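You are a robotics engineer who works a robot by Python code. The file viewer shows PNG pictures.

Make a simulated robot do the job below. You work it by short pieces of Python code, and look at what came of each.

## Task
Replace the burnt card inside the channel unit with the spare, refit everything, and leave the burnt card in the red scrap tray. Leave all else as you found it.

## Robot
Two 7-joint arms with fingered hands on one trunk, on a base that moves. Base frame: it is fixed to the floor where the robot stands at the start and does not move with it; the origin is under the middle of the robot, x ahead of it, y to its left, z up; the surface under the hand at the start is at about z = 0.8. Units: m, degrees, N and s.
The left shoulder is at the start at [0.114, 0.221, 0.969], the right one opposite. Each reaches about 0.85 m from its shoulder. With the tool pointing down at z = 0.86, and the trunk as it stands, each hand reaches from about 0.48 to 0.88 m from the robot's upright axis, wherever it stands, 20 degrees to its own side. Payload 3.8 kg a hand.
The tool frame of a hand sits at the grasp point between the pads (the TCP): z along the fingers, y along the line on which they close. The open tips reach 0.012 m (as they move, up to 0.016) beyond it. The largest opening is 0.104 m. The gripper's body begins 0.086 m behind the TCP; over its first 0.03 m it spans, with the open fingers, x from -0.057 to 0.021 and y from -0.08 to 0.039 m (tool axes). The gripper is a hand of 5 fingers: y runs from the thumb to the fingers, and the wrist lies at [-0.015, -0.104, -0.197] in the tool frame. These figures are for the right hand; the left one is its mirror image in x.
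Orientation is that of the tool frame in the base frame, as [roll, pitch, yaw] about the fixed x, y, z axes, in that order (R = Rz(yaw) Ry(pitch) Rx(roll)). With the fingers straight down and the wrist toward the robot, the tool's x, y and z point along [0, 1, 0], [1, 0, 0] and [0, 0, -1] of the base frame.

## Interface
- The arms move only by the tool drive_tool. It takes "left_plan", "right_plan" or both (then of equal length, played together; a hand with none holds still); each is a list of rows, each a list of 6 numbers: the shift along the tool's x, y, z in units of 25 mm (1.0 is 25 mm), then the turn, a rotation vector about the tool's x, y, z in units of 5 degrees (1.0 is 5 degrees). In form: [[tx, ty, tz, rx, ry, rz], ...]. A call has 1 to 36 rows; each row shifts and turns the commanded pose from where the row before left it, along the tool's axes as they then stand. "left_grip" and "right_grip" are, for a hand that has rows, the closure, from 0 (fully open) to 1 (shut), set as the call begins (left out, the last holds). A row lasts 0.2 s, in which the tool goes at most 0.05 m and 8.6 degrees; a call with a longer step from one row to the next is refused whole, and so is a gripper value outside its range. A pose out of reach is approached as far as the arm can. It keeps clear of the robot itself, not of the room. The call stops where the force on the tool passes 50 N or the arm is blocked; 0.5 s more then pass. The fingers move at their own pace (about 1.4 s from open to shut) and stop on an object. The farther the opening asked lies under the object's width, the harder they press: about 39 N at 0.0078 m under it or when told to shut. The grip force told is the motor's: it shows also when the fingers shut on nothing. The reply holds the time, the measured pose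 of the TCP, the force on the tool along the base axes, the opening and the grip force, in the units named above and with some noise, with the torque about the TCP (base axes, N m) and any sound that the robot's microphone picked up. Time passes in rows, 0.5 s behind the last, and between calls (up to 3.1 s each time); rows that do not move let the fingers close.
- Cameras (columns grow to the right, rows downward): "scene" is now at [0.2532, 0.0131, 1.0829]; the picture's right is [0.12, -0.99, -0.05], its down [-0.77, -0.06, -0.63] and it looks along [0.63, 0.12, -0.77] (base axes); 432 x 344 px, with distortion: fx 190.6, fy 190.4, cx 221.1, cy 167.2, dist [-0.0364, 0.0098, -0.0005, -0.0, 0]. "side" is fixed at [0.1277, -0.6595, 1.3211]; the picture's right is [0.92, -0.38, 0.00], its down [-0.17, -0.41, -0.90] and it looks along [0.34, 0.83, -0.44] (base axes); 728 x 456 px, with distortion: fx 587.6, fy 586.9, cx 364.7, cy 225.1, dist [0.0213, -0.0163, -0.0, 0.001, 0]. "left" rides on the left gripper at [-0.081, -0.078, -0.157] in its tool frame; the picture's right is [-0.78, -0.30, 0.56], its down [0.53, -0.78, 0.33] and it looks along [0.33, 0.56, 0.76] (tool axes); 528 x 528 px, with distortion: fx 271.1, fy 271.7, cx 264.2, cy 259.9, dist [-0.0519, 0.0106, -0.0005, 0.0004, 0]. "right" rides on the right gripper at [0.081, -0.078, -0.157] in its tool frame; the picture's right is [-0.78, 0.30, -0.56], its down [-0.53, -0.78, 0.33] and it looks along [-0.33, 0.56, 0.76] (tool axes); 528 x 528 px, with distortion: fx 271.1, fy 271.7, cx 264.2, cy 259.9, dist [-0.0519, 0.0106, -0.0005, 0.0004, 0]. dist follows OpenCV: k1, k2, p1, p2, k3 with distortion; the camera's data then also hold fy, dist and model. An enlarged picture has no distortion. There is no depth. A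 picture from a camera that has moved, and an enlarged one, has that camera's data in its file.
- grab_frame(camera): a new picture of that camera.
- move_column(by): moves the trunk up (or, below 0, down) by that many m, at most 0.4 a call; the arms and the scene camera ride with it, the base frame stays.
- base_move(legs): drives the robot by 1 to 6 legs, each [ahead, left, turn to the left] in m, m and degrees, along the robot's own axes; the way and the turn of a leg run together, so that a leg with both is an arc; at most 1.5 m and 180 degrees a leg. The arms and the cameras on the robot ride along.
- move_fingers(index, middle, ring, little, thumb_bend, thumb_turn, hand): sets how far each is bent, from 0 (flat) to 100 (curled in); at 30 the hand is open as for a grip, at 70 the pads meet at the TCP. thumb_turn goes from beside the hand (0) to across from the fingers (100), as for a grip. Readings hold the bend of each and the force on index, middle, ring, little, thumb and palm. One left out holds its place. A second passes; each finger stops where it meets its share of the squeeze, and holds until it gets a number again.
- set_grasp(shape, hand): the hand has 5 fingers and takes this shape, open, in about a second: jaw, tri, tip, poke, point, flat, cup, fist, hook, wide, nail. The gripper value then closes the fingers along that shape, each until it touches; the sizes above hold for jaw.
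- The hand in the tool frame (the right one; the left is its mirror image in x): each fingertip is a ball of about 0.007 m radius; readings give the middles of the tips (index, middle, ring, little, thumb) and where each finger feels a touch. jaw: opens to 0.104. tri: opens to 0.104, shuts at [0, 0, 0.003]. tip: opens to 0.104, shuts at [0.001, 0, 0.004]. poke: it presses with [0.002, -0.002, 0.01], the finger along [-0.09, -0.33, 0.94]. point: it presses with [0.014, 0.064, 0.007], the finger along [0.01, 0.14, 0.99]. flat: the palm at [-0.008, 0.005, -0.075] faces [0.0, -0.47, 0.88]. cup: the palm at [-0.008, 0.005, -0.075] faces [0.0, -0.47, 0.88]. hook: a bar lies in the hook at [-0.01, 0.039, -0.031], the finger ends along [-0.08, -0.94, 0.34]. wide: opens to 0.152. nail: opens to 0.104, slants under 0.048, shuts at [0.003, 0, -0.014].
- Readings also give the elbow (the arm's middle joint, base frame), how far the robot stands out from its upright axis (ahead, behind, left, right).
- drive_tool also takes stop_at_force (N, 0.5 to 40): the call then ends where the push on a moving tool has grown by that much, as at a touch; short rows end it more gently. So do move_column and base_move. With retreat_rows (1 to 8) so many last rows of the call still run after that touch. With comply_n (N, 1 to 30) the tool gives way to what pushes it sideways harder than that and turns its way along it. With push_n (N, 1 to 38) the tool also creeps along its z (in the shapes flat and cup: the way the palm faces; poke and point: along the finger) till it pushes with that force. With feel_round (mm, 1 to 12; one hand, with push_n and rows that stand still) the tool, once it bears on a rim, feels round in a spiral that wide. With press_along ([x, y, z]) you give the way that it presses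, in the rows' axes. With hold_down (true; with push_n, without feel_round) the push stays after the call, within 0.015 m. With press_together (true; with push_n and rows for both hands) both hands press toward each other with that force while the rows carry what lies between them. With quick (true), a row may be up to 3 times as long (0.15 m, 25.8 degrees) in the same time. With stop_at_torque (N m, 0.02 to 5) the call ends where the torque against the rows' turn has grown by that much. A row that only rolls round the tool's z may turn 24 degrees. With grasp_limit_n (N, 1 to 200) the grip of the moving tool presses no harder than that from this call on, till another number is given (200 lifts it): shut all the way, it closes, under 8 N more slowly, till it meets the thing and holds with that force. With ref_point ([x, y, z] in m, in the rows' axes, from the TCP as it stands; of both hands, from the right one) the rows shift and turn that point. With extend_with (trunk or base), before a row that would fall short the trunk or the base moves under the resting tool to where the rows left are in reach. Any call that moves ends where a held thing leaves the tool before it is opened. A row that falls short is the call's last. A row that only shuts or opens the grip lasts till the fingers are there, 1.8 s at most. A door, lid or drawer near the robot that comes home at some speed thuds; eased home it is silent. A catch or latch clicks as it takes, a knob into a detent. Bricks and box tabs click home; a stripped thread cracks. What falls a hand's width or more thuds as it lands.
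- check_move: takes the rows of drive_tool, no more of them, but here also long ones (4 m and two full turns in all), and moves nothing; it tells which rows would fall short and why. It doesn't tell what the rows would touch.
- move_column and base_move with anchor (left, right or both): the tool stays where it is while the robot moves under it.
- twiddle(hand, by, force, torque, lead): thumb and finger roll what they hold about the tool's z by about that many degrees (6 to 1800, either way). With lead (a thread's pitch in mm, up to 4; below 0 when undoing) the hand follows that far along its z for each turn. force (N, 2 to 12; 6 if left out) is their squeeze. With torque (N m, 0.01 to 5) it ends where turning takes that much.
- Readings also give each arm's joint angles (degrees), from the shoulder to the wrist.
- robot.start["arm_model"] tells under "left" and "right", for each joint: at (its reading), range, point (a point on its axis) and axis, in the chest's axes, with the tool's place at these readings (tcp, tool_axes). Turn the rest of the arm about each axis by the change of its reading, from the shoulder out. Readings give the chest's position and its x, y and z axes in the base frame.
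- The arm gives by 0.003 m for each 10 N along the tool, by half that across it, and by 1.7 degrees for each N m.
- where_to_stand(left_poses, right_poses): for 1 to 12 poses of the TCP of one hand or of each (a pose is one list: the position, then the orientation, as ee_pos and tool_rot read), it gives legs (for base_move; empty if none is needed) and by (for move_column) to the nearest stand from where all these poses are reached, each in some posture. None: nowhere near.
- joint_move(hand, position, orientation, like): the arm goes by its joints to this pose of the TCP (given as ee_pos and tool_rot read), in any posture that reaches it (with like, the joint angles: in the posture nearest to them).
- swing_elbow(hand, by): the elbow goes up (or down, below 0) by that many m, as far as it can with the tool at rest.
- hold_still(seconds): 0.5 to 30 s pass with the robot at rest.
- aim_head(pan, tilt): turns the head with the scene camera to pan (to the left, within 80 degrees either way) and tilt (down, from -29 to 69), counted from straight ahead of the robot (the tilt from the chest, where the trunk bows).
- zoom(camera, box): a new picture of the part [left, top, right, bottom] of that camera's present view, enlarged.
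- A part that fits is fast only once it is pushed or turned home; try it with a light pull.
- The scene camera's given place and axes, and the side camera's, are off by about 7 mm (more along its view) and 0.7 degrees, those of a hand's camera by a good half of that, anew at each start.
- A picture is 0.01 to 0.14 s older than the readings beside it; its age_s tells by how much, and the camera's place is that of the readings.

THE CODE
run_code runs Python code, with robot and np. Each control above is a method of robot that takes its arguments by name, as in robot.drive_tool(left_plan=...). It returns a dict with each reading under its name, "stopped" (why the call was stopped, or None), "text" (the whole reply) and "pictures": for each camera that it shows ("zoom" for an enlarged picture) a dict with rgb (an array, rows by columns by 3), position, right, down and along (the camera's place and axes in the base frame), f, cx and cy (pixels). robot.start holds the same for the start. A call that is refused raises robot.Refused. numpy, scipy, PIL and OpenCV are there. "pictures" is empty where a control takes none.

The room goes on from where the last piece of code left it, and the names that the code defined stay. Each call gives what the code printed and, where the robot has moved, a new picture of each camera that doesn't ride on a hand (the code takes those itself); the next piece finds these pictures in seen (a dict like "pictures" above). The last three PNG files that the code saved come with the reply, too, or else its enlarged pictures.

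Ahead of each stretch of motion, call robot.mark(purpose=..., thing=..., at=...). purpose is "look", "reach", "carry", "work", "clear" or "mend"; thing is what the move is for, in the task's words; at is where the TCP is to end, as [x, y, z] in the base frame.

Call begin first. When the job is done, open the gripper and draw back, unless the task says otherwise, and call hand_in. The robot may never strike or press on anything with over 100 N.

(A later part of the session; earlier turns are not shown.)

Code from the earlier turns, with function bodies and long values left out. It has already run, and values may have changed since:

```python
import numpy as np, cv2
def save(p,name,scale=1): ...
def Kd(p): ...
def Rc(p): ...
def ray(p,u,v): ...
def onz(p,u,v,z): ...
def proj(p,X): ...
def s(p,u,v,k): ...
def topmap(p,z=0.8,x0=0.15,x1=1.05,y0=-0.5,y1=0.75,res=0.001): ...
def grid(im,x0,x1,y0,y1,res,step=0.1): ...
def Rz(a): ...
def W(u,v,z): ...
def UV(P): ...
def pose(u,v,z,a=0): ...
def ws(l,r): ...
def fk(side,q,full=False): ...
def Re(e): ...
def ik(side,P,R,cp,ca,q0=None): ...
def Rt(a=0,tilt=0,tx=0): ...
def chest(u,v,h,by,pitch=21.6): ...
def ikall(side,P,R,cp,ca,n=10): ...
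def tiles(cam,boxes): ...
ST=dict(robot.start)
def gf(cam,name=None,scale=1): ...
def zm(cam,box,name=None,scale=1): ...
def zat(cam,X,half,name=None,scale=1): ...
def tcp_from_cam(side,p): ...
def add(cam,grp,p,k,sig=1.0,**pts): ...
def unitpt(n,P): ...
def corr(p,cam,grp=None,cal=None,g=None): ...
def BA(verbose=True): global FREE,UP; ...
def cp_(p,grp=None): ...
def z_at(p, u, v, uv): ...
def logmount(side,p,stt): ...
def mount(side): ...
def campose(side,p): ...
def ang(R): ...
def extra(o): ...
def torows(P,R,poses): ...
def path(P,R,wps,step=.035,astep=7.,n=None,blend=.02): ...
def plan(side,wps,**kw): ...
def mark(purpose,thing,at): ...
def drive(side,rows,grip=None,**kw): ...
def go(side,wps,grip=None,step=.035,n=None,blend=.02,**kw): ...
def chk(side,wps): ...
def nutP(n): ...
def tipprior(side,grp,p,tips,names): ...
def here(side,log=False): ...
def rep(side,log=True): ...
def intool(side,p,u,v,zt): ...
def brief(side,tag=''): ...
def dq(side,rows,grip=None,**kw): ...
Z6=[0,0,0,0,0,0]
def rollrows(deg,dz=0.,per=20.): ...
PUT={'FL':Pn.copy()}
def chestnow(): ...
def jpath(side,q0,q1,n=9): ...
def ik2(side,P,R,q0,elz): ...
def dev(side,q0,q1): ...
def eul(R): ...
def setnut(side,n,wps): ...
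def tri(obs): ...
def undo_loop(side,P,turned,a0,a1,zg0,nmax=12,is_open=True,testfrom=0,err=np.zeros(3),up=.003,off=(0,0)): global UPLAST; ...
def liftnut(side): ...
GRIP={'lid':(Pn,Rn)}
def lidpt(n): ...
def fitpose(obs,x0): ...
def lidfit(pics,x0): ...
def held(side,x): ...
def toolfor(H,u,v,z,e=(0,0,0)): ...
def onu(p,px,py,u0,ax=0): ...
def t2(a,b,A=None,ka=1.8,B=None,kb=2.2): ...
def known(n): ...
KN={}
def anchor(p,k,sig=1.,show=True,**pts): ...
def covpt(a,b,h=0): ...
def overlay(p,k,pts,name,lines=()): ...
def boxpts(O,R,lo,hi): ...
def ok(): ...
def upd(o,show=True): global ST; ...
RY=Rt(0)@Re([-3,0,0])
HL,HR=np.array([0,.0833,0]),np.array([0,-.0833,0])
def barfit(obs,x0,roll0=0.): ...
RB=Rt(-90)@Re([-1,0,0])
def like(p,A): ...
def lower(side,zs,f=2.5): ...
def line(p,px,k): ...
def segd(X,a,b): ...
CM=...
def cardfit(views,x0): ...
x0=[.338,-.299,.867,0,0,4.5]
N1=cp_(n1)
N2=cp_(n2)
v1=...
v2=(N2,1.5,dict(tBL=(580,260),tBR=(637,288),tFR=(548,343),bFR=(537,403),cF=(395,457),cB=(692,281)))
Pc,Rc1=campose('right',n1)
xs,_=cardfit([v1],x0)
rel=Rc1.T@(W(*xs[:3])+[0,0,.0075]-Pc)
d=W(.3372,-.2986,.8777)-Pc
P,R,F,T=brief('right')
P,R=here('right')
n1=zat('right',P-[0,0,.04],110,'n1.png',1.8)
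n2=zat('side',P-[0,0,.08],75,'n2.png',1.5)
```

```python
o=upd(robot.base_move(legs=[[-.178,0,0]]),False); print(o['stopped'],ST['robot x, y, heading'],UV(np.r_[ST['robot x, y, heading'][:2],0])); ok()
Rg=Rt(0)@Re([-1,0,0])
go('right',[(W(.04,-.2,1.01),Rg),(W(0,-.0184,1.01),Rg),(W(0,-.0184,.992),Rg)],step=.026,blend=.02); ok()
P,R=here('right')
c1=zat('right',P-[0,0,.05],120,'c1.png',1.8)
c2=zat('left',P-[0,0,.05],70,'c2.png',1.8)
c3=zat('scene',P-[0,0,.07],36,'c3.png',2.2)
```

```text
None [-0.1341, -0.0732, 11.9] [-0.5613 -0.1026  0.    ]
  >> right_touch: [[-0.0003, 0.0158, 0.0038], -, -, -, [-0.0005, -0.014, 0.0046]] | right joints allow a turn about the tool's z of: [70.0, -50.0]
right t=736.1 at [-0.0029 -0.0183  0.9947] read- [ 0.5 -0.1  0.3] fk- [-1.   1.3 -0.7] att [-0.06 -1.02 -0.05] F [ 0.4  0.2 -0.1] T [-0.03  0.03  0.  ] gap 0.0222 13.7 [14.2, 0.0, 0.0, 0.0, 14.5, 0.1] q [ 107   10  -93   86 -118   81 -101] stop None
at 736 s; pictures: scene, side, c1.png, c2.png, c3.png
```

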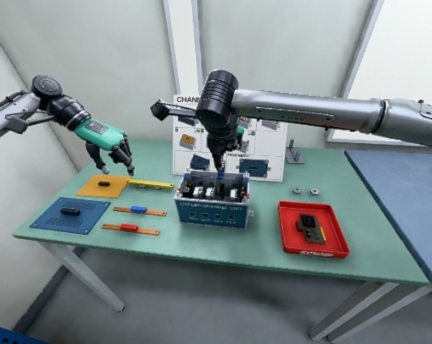

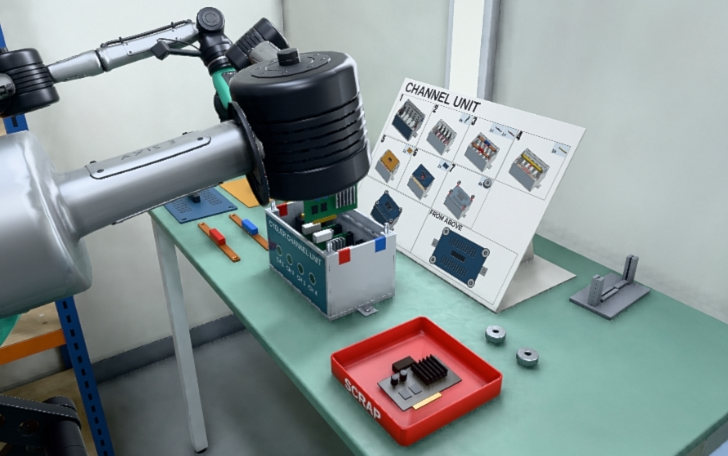

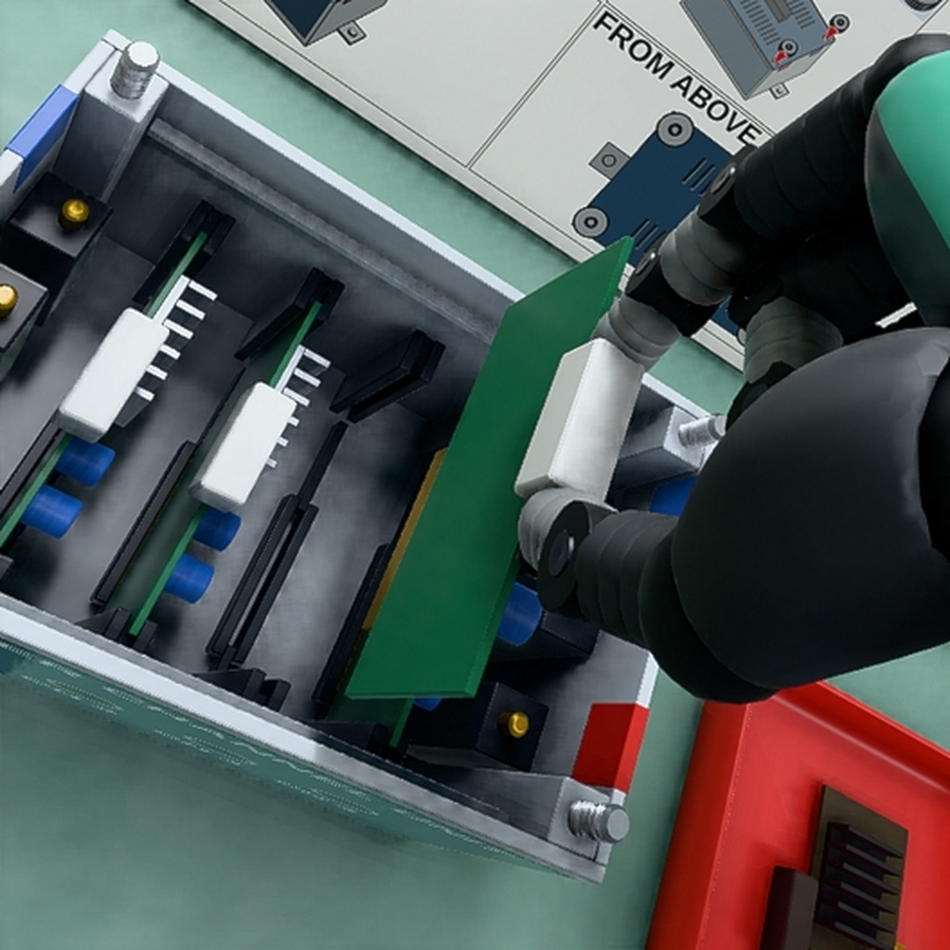

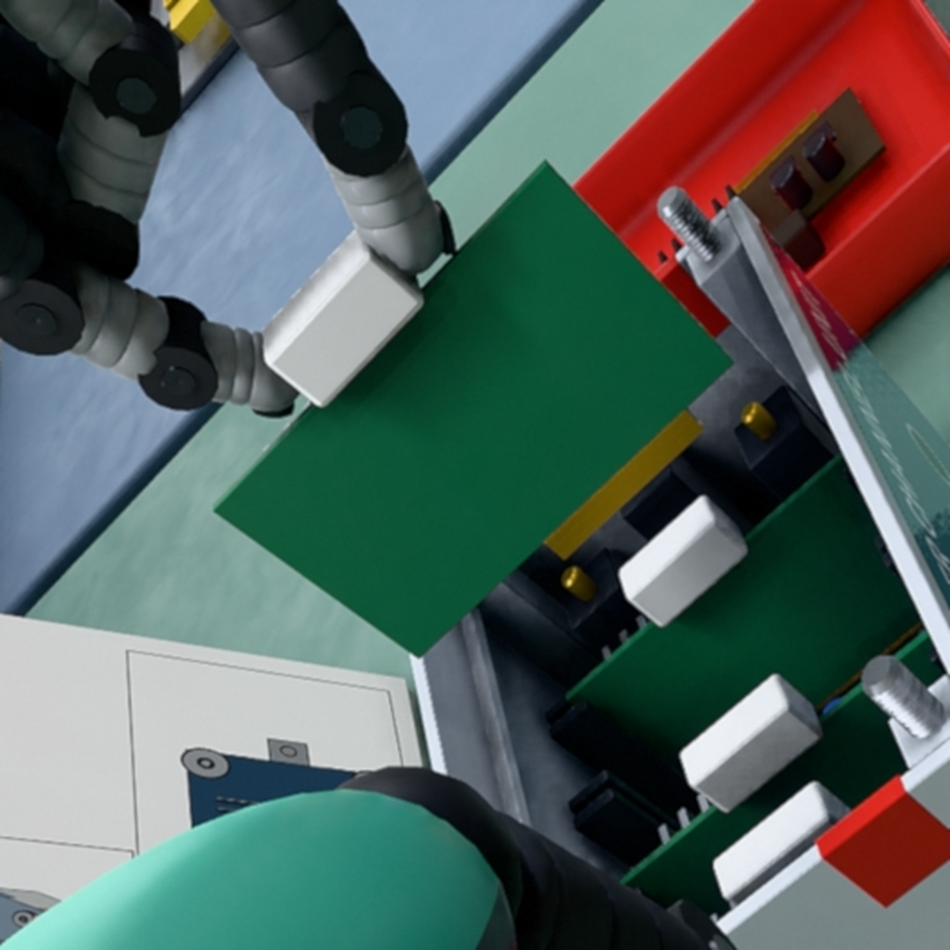

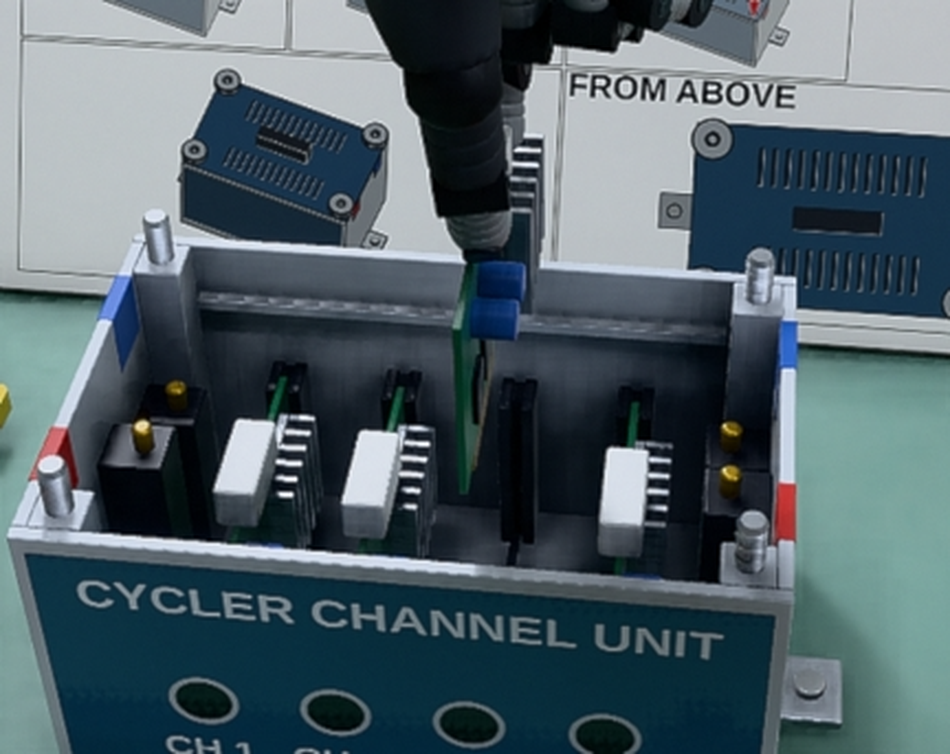

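```python
C1=anchor(c1,1.8,pBL=(141,55),pFR=(615,825),bL=(75,209),rR=(518,725),yL=(4,297))
C2=anchor(c2,1.8,pFR=(672,199),rR=(753,412),bR=(572,577),pFL=(882,674))
C3=anchor(c3,2.2,pBL=(154,216),pBR=(760,257),pFL=(50,464),pFR=(753,519),yL=(142,426),bL=(176,387),yR=(730,473),bR=(730,428))
CM.update(nT=(-.048,0,0),nB=(-.048,0,-.0537))
w1=(C1,1.8,dict(TB=(627,237),TF=(466,696),BB=(507,309),BF=(345,696),gTB=(447,448),gBB=(434,453),gTF=(372,630),gBF=(363,628)))
w2=(C2,1.8,dict(TB=(215,512),TF=(547,163),BB=(418,658),BF=(733,365),gTB=(546,543),gBB=(563,560),gTF=(687,410),gBF=(704,429)))
w3=(C3,2.2,dict(nT=(457,332),nB=(464,492)))
x0=[0,-.018,.98,0,0,0]
for v in ([w1],[w2],[w1,w2],[w1,w2,w3]): x,e=cardfit(v,x0); print(x,e)
HC=held('right',x); print(HC[0],UV(here('right')[0]))
Pg,Rg2=toolfor(HC,-.0003,-.0184,.869+.0537+.006); print(UV(Pg),ang(Rg2))
```

```text
anchor before [-1.1 -3.6 -0.  -2.4 -1.8 -2.3 -0.5 -2.  -2.7 -4.2] after [ 0.4  0.1  0.5 -0.1 -0.2  0.7  0.2  0.1 -0.9 -1.1] [0.2 0.9 0.9] [ 0.06 -0.01  0.05]
anchor before [ 0.4  2.8 -0.4  1.1  0.8  0.4 -0.5  1.4] after [ 0.2  1.  -0.5 -0.3  0.6 -0.8 -0.2 -0. ] [ 0.5 -0.3 -0.4] [ 0.04  0.   -0.  ]
anchor before [ 0.8  1.   0.8  0.1  0.5  0.9  0.4  1.  -0.2  0.3 -0.1  0.3  0.7 -0.7  1.   0.3] after [ 0.4  0.5  0.4 -0.1  0.1  0.4 -0.2  0.6 -0.6 -0.2 -0.5 -0.2  0.1 -1.   0.4 -0. ] [-0.3 -0.2  0. ] [-0.04 -0.01  0.01]
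[-0.0026 -0.0166  0.9834  0.1848 -0.4786  0.7987] 0.62
[-0.0016 -0.0175  0.9833  0.5598 -0.296   0.8299] 0.69
[-0.0022 -0.0166  0.9836  0.227  -0.3686  0.7871] 0.98
[-0.0023 -0.0166  0.9835  0.167  -0.4718  0.8551] 0.97
[0.0017 0.0004 0.0112] [-0.0029 -0.0183  0.9947]
[-0.0008 -0.0201  0.9399] [-0.23 -0.55 -0.9 ]
at 736 s; pictures: none, as the robot has not moved
```

```python
go('right',[(Pg+[0,0,.025],Rg2),(Pg-[0,0,.001],Rg2)],step=.016,blend=.008); ok()
P,R=here('right')
c1=zat('right',W(0,-.018,.885),95,'c1.png',1.8)
c2=zat('left',W(0.01,-.018,.89),52,'c2.png',1.8)
c3=zat('scene',W(0,-.018,.89),29,'c3.png',2.2)
```

```text
>> right_touch: [[-0.0002, 0.0159, 0.0037], -, -, -, [-0.0002, -0.0146, 0.004]] | right joints allow a turn about the tool's z of: [70.0, -50.0]
right t=737.5 at [ 0.0001 -0.0197  0.9381] read- [-0.6 -0.3  0.8] fk- [-1.4  0.7 -0.2] att [-0.12 -1.11 -0.64] F [ 0.5 -0.1  0.6] T [-0.01 -0.03 -0.03] gap 0.0222 14.0 [14.2, 0.0, 0.1, 0.0, 14.6, 0.0] q [ 103   10  -97   86 -123   77  -97] stop None
at 737 s; pictures: scene, side, c1.png, c2.png, c3.png
```

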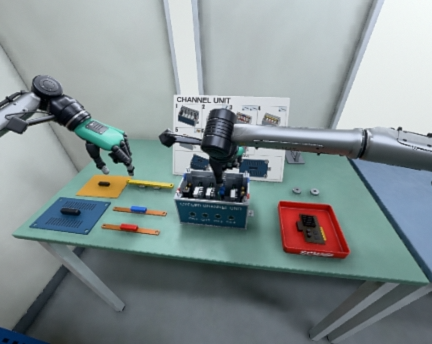

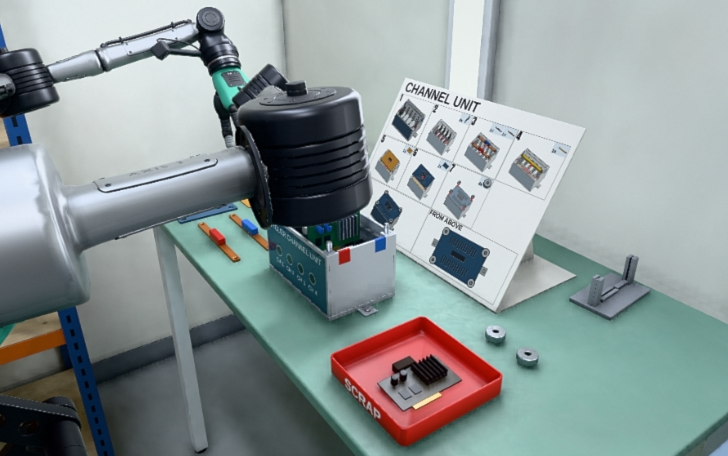

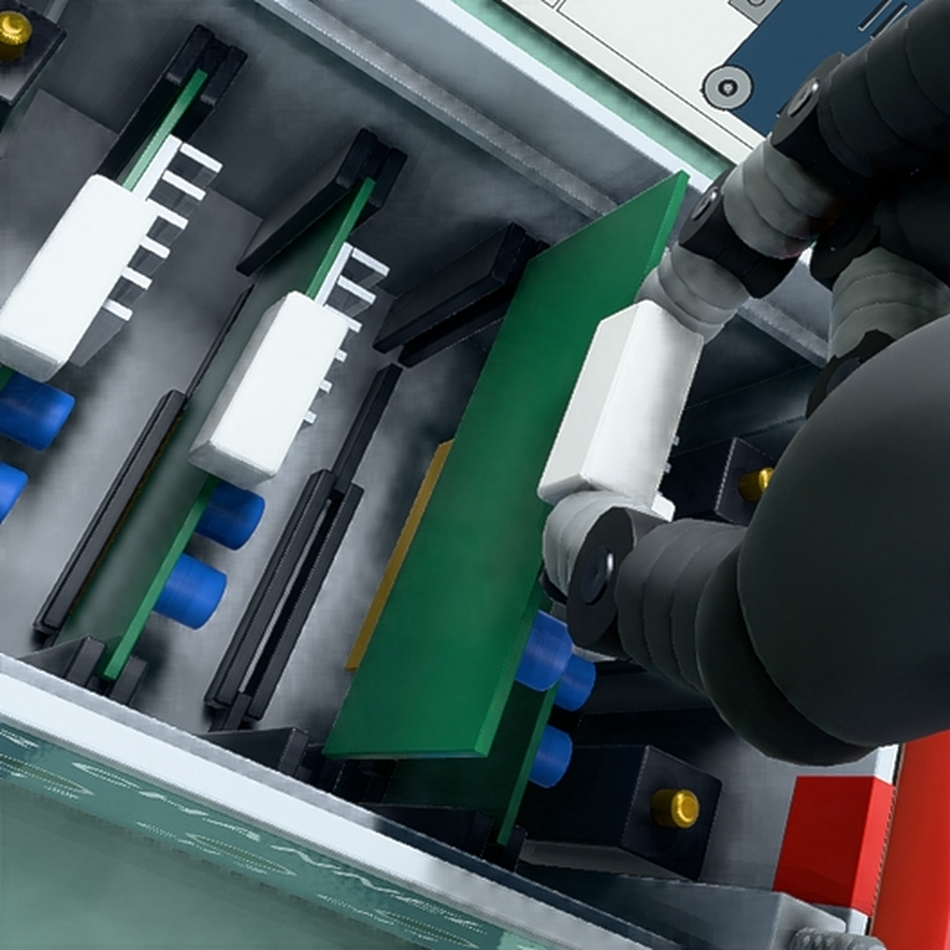

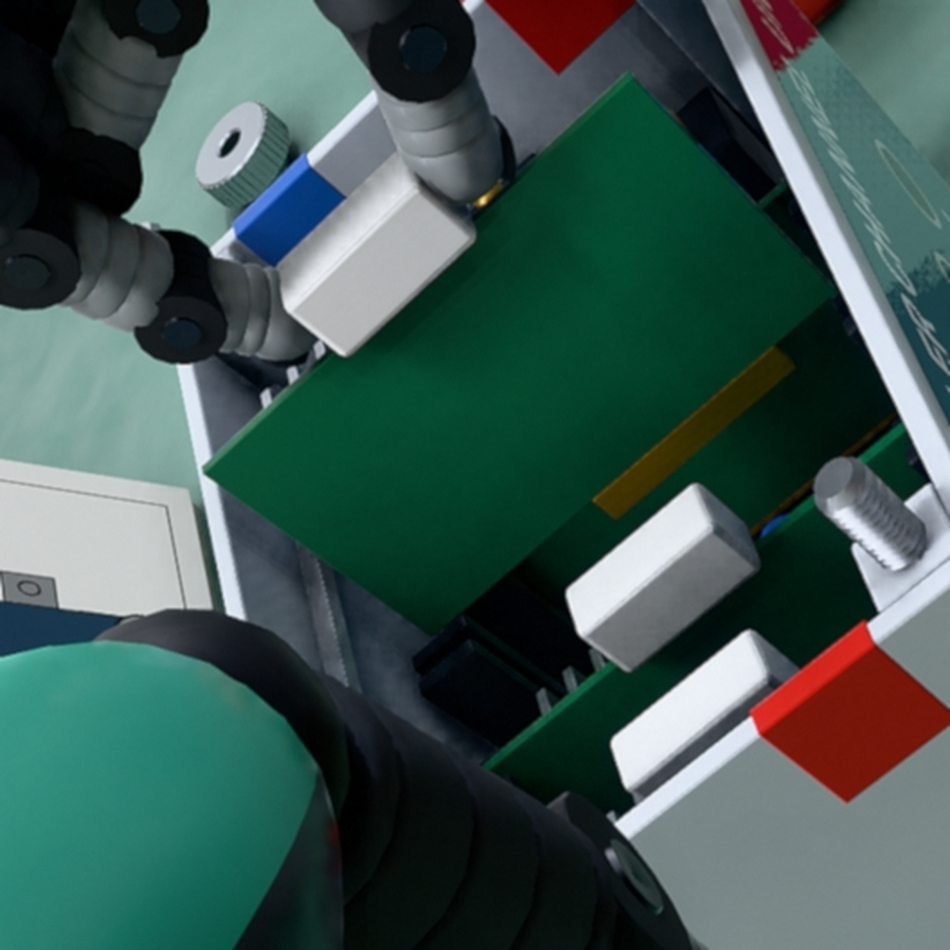

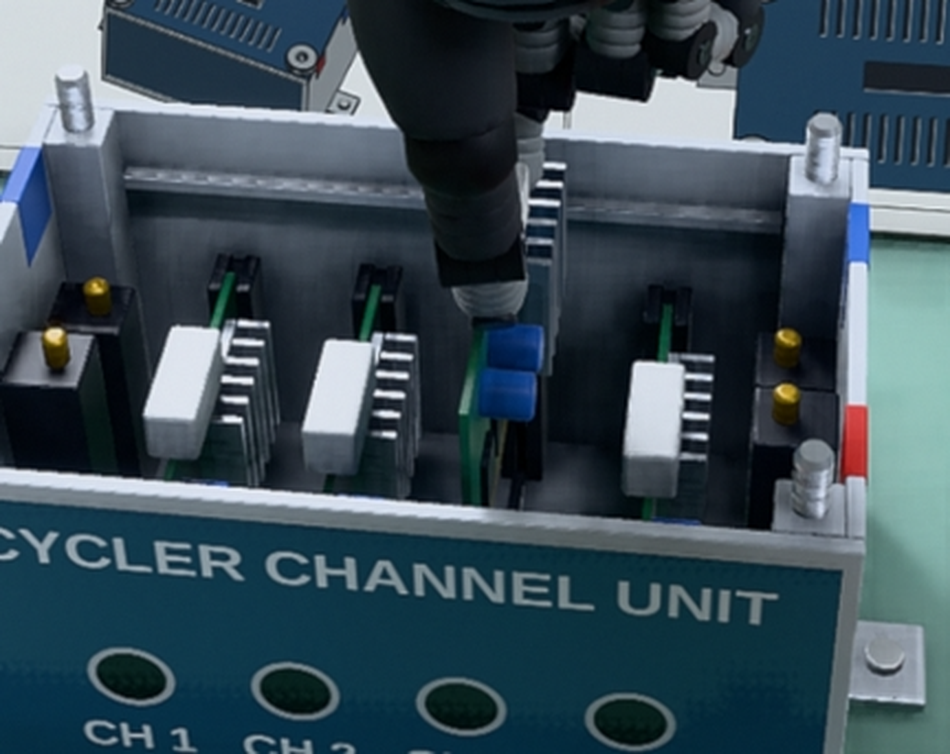

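```python
KN.update(c2B=(.0475,.0177,.873),c2F=(-.0485,.0177,.873),c4F=(-.0485,-.0543,.873),gLn=(.045,-.0168,.869),gLf=(.058,-.0133,.869),gNL=(-.0443,-.0164,.869))
C1=anchor(c1,1.8,c2B=(370,179),c2F=(109,677),c4F=(504,843),rR=(683,808),bL=(12,28))
C2=anchor(c2,1.8,pFL=(841,484),gLf=(420,692),gLn=(470,641))
w1=(C1,1.8,dict(TB=(680,171),TF=(476,753),BB=(528,263),BF=(324,752),gTB=(454,440),gBB=(441,445),gTF=(357,670),gBF=(345,668)))
w2=(C2,1.8,dict(TB=(204,472),TF=(632,77),BB=(432,636),BF=(835,292),gTB=(593,500),gBB=(614,519),gTF=(777,346),gBF=(795,367)))
x0=[0,-.018,.927,0,0,0]
for v in ([w1],[w2],[w1,w2]):
    x,e=cardfit(v,x0); print(x,e,[np.round(x[:3]+Re(x[3:])@np.array([sx*.048,0,-.0537]),4) for sx in (1,-1)])
print('guide L far rail',[UV(onz(*s(C1,*px,1.8),.869)) for px in [(514,221),(528,231),(487,281),(503,289)]],'near',[UV(onz(*s(C1,*px,1.8),.869)) for px in [(293,726),(310,735)]])
```

```text
anchor before [ 2.7 -3.1  2.1  0.2  2.6  3.4  3.8  0.6 -1.9 -3. ] after [ 1.  -1.2  1.3 -0.6 -0.4  2.   0.  -0.4 -1.6 -0.1] [-0.7  0.2  2.4] [-0.03 -0.04  0.05]
anchor before [-1.   0.6  1.7  1.8 -0.1 -0.5] after [-0.6 -0.   1.2  1.2 -0.5 -1.1] [ 0.5 -0.2  0. ] [0.02 0.08 0.01]
[ 0.0009 -0.0188  0.9274 -0.1317 -0.5664  0.1765] 0.8 [array([ 0.0495, -0.0188,  0.8742]), array([-0.0465, -0.0191,  0.8732])]
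[ 0.0012 -0.0187  0.9277  0.3988 -0.2532  0.0599] 0.75 [array([ 0.0495, -0.0183,  0.8742]), array([-0.0465, -0.0184,  0.8738])]
[ 0.0011 -0.0189  0.9274  0.0152 -0.4327  0.1835] 0.85 [array([ 0.0495, -0.0187,  0.8741]), array([-0.0465, -0.019 ,  0.8734])]
guide L far rail [array([ 0.0586, -0.0134,  0.869 ]), array([ 0.0584, -0.0171,  0.869 ]), array([ 0.0435, -0.0132,  0.869 ]), array([ 0.0438, -0.017 ,  0.869 ])] near [array([-0.0441, -0.013 ,  0.869 ]), array([-0.0443, -0.0163,  0.869 ])]
at 737 s; pictures: none, as the robot has not moved
```

```python
P,R=here('right')
d=W(-.0016,.0004,0)-W(0,0,0)
R2=Rz(-.2)@R
dq('right',torows(P,R,[(P+d*.8-[0,0,.001],R2),(P+d-[0,0,.002],R2)]+[(P+d-[0,0,z],R2) for z in (.004,.006,.009,.013,.018,.023,.028,.033,.038,.042,.045)]),stop_at_force=3.5)
P,R,F,T=brief('right')
c1=zat('right',W(0,-.018,.865),95,'c1.png',1.8)
c2=zat('left',W(0.01,-.018,.88),45,'c2.png',1.8)
```

```text
t=740.5 [-0.0026 -0.0197  0.8938] [-0.21 -0.6  -1.04] F [ 2.8 -0.4  0.8] Tz 0.01 gap 0.0225 15.5 13.6 [  99    9 -100   86 -126   74  -94]
at 740 s; pictures: scene, side, c1.png, c2.png
```

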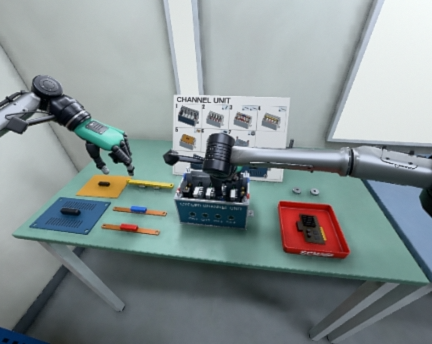

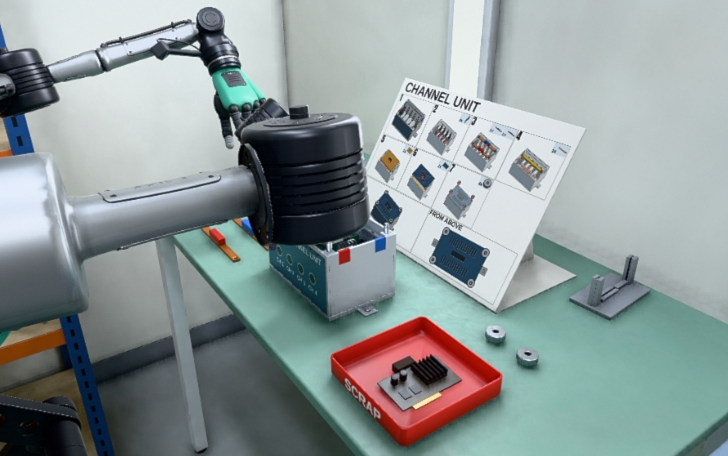

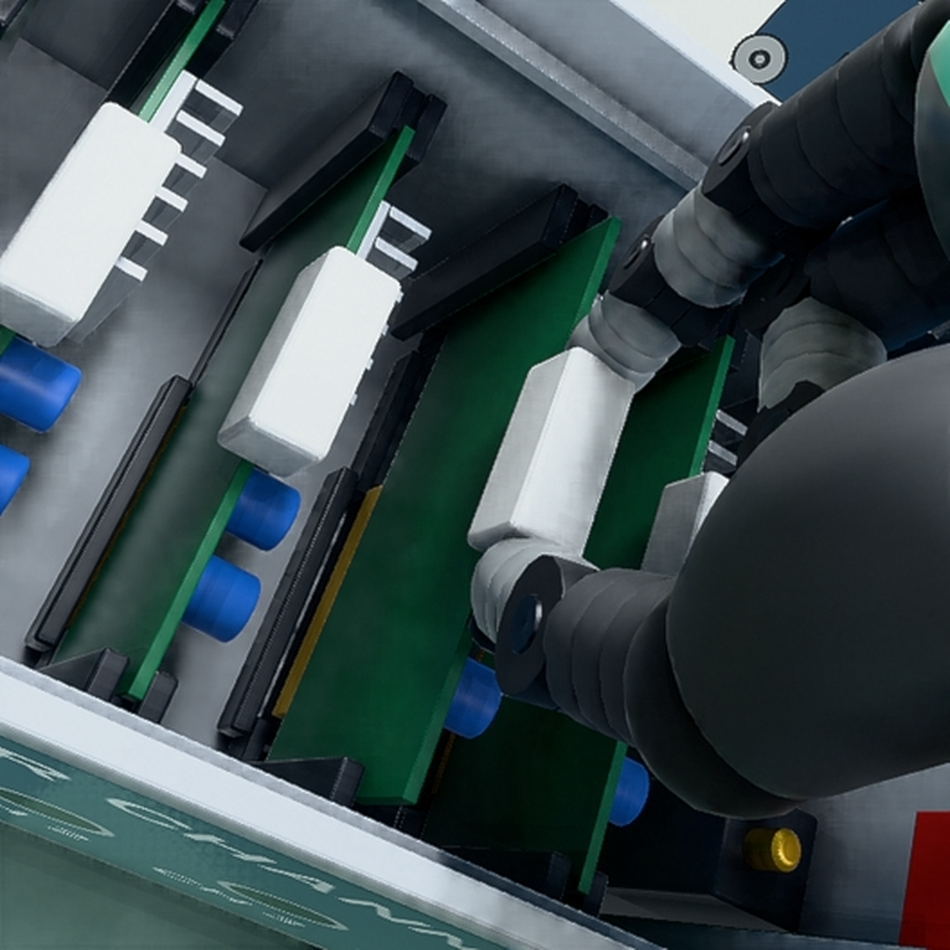

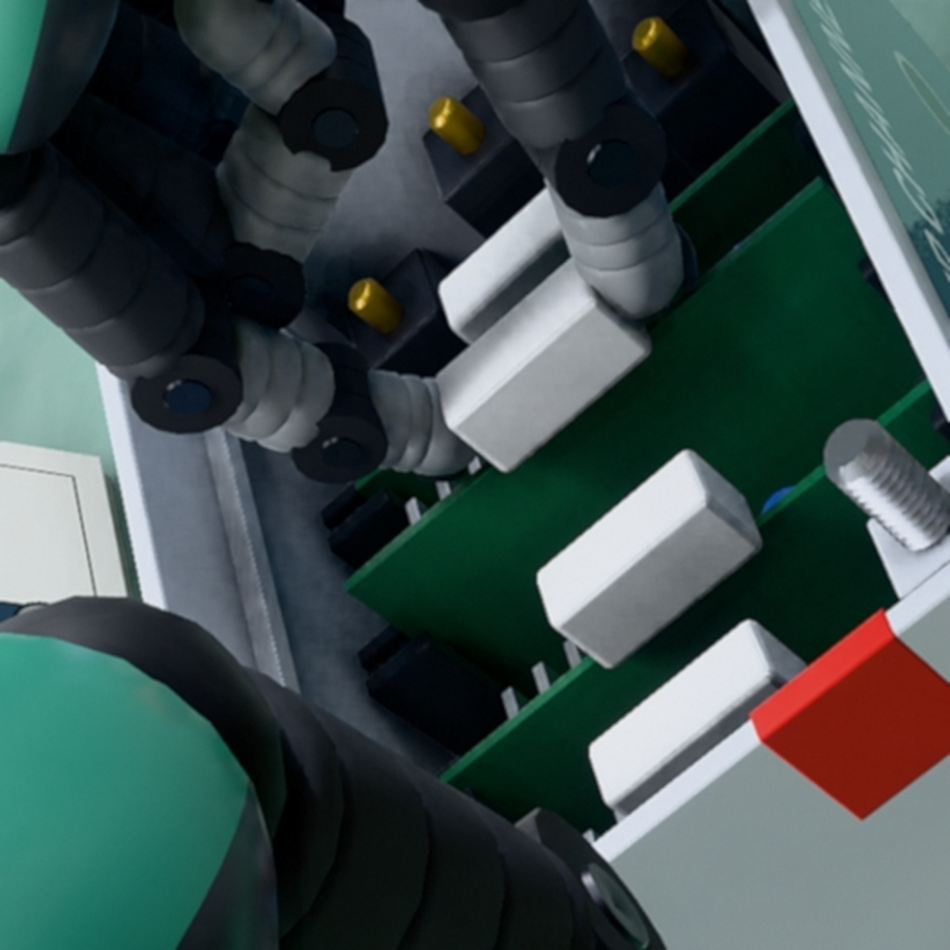

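```python
mark('work','spare card',W(-.0012,-.0197,.884))
P,R=here('right')
d=W(.0012,0,0)-W(0,0,0)
o=dq('right',torows(P,R,[(P+d-[0,0,z],R) for z in (.002,.004,.006,.008,.0095,.011,.0125,.014,.0155,.017)]),stop_at_force=13)
P,R,F,T=brief('right');print({k:v for k,v in ST.items() if 'touch' in k})
c1=zat('right',W(0,-.018,.865),95,'c1.png',1.8)
c2=zat('left',W(0.01,-.018,.88),45,'c2.png',1.8)
```

```text
>> heard: snap
 t=742.7 [-0.0015 -0.0184  0.8828] [-0.05 -0.58 -0.97] F [-0.9 -1.8 10.3] Tz 0.04 gap 0.0232 14.4 22.9 [  98    9 -101   84 -127   73  -94] 
{'right_touch': [[0.0, 0.016, 0.0039], None, None, None, [-0.0003, -0.0159, 0.0068]]}
at 743 s; pictures: scene, side, c1.png, c2.png
```

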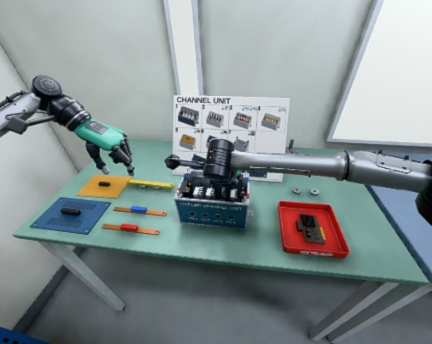

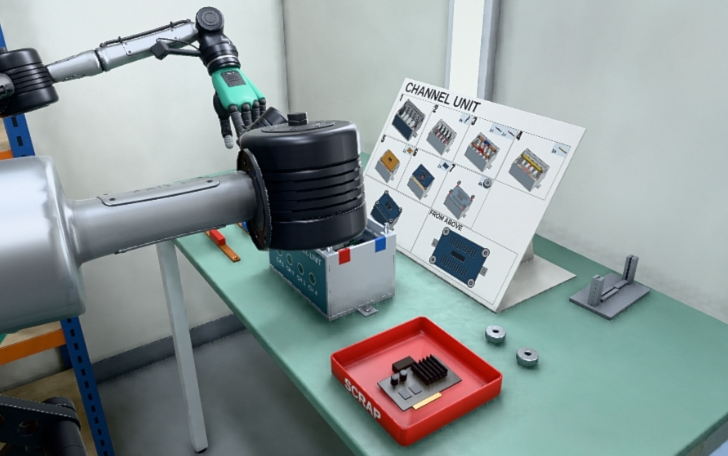

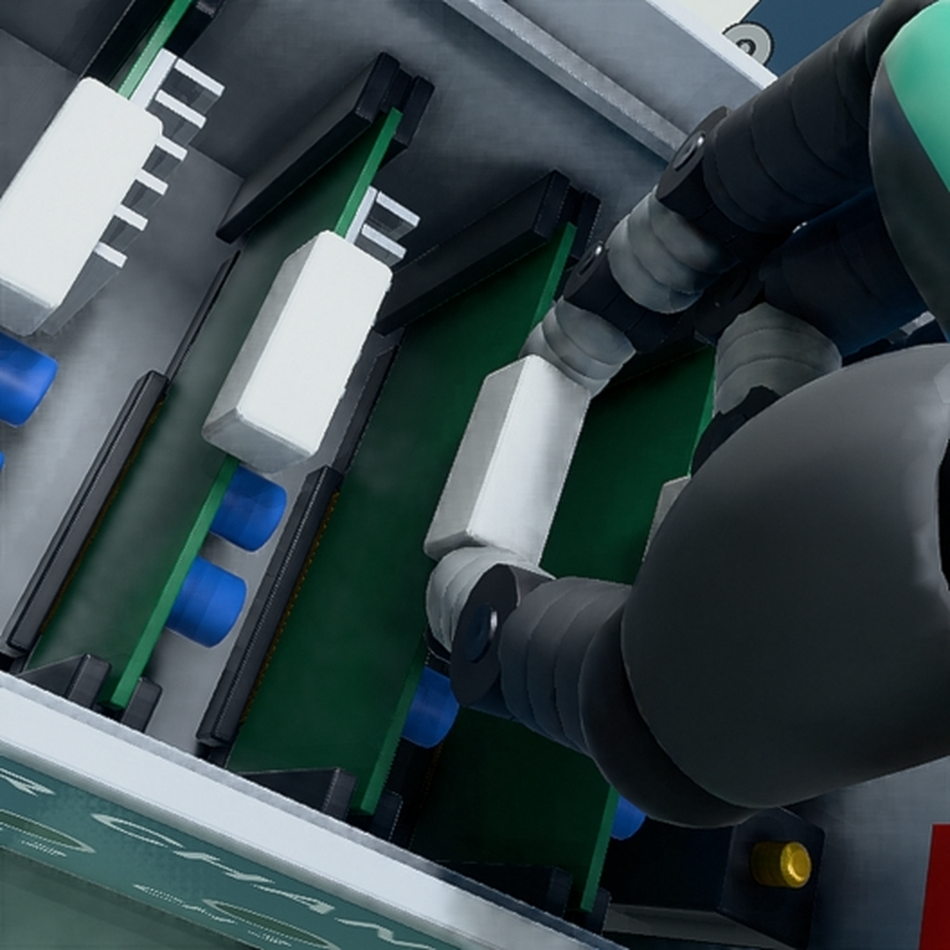

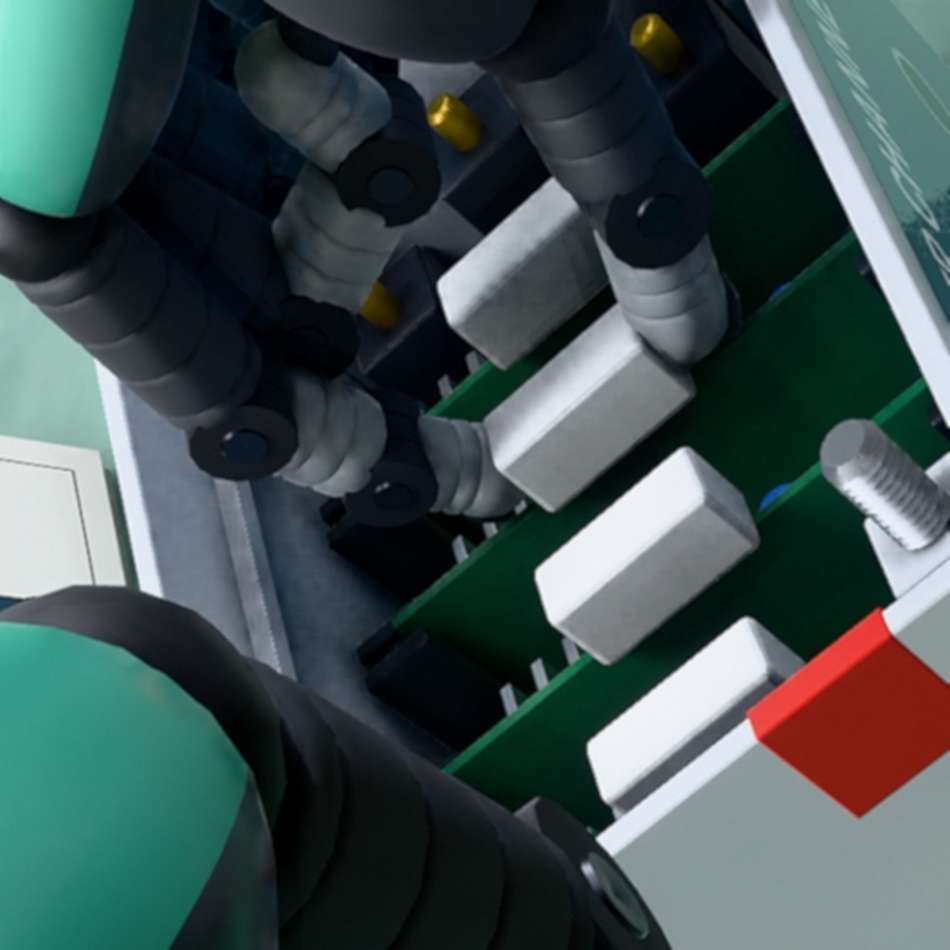

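```python
dq('right',[[0,0,-.12,0,0,0],[0,0,-.09,0,0,0],Z6]); P,R,F,T=brief('right','eased')
for i in range(3):
    if F[2]<-2.2: break
    dz=min(.002,max(.0008,(F[2]+3)*.00045))
    dq('right',[[0,0,-dz/.025,0,0,0],Z6,Z6]); P,R,F,T=brief('right','pull %.1f'%(dz*1e3)); print(ST['right_mean force'])
c2=zat('left',W(0.01,-.018,.88),45,'c2.png',1.8)
```

```text
eased t=743.4 [-0.0017 -0.0185  0.8829] [-0.14 -0.5  -1.03] F [ 1.2 -0.6  1.9] Tz 0.03 gap 0.0233 15.0 15.3 [  98    9 -101   85 -127   74  -94] 
pull 2.0 t=744.1 [-0.001  -0.0183  0.8833] [-0.18 -0.44 -0.98] F [ 0.3 -1.5 -1.4] Tz 0.01 gap 0.0232 14.4 13.9 [  98    9 -101   85 -127   74  -94] 
[-0.1, -0.66, -2.11]
pull 0.8 t=744.8 [-0.001  -0.0194  0.8831] [-0.17 -0.46 -0.99] F [ 1.  -0.3 -4.5] Tz 0.02 gap 0.0232 14.6 13.6 [  98    9 -101   85 -127   74  -94] 
[1.61, 0.26, -3.23]
at 745 s; pictures: scene, side, c2.png
```

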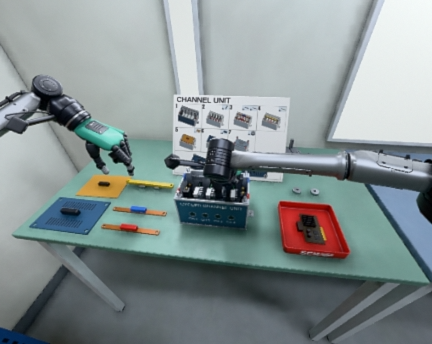

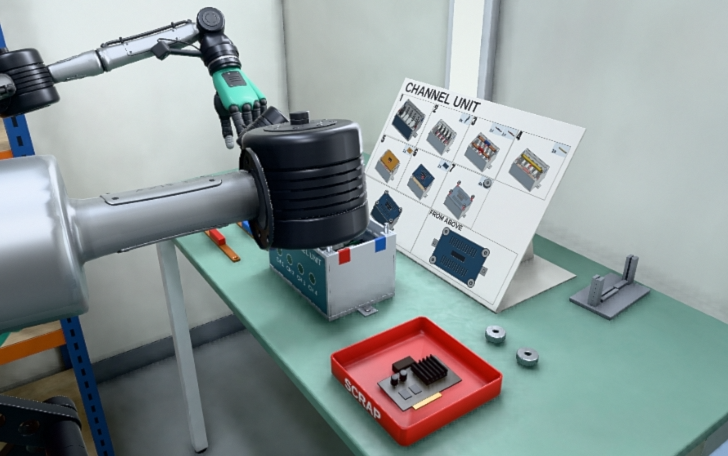

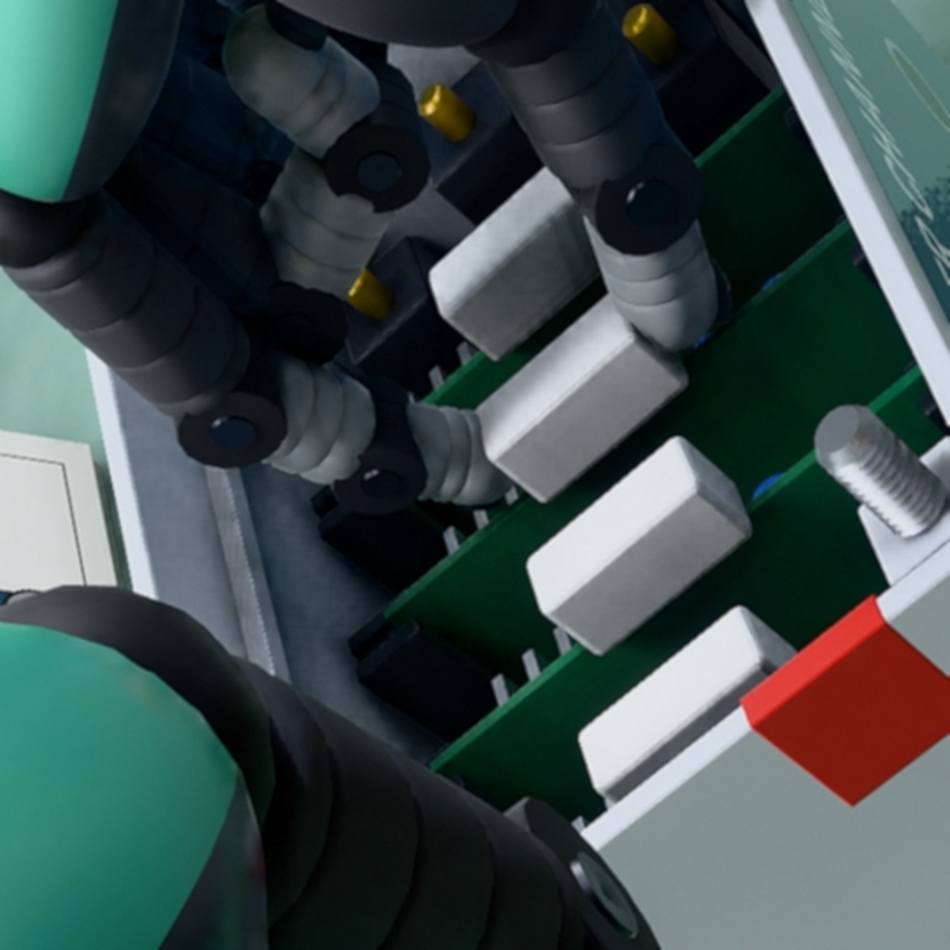

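```python
mark('clear','spare card',W(.05,-.29,.97))
drive('right',[Z6],grip=.6)
print(HL,HR,PUT,GRIP,ang(RB),ang(RY))
g1=zat('left',W(-.067,.24,.8075),110,'g1.png',1.8)
g2=zat('scene',W(-.067,.24,.8075),32,'g2.png',2.2)
rep('left')
```

```text
>> right joints allow a turn about the tool's z of: [70.0, -50.0]
right t=746.6 at [-0.0022 -0.0194  0.8843] read- [-0.4  0.2  0.1] fk- [0.9 0.7 1.6] att [-0.18 -0.47 -1.06] F [-0.  -0.5  0.4] T [ 0.01 -0.01  0.02] gap 0.0401 0.0 [0.1, 0.1, 0.0, 0.0, 0.0, 0.0] q [  98    9 -101   85 -127   74  -94] stop None
[0.     0.0833 0.    ] [ 0.     -0.0833  0.    ] {'FL': array([0.4119, 0.4339, 0.8129]), 'BL': array([0.4244, 0.3752, 0.8127]), 'FR': array([ 0.569 , -0.156 ,  0.8123]), 'BR': array([ 0.5581, -0.0975,  0.8124]), 'lid': (array([0.2308, 0.5734, 0.8192]), array([[-0.2271,  0.9705,  0.0807],
       [ 0.9732,  0.2233,  0.0542],
       [ 0.0346,  0.0909, -0.9953]])), 'cover': (array([0.3731, 0.5779, 0.8157]), array([[-0.2182,  0.9744,  0.0543],
       [ 0.9759,  0.218 ,  0.0106],
       [-0.0015,  0.0553, -0.9985]])), 'yellow': (array([0.4184, 0.4064, 0.8241]), array([[-0.1909,  0.9799,  0.0588],
       [ 0.9811,  0.1924, -0.022 ],
       [-0.0329,  0.0535, -0.998 ]])), 'red': (array([0.2448, 0.3575, 0.8171]), array([[ 0.9777,  0.2099, -0.0013],
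       [ 0.2099, -0.9776, -0.0169],
       [-0.0048,  0.0162, -0.9999]])), 'blue': (array([0.3099, 0.3727, 0.8162]), array([[ 0.9778,  0.2096,  0.0089],
       [ 0.2097, -0.9777, -0.0146],
       [ 0.0057,  0.0161, -0.9999]]))} {'lid': (array([0.3945, 0.1439, 0.9313]), array([[-0.2138,  0.9769,  0.0021],
       [ 0.9769,  0.2138,  0.0033],
       [ 0.0028,  0.0027, -1.    ]])), 'cover': (array([0.3931, 0.1442, 0.9111]), array([[-0.2114,  0.9774, -0.0004],
       [ 0.9774,  0.2114,  0.0024],
       [ 0.0024,  0.0001, -1.    ]])), 'yellow': (array([0.3938, 0.1441, 0.8933]), array([[-0.2138,  0.9756,  0.0494],
       [ 0.9769,  0.2136,  0.0091],
       [-0.0017,  0.0502, -0.9987]])), 'red': (array([0.3616, 0.1374, 0.8884]), array([[ 0.9779,  0.2091,  0.0063],
       [ 0.2092, -0.9778, -0.0128],
       [ 0.0035,  0.0138, -0.9999]])), 'blue': (array([0.4244, 0.1496, 0.8878]), array([[ 0.9777,  0.2102,  0.0004],
       [ 0.2102, -0.9776, -0.0131],
       [-0.0023,  0.0129, -0.9999]]))} [  0.  -1. -90.] [-0. -3.  0.]
left t=746.6 at [-0.0381  0.248   0.9703] read- [0.2 0.2 0.6] fk- [0.3 1.4 1.8] att [  0.03  -0.92 -90.11] F [ 0.3 -0.8 -1. ] T [ 0.02 -0.05  0.01] gap 0.0575 0.1 [0.0, 0.1, 0.0, 0.0, 0.0, 0.0] q [ 80  60 -59  70 114 -95 -78] stop None
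at 747 s; pictures: scene, side, g1.png, g2.png
```

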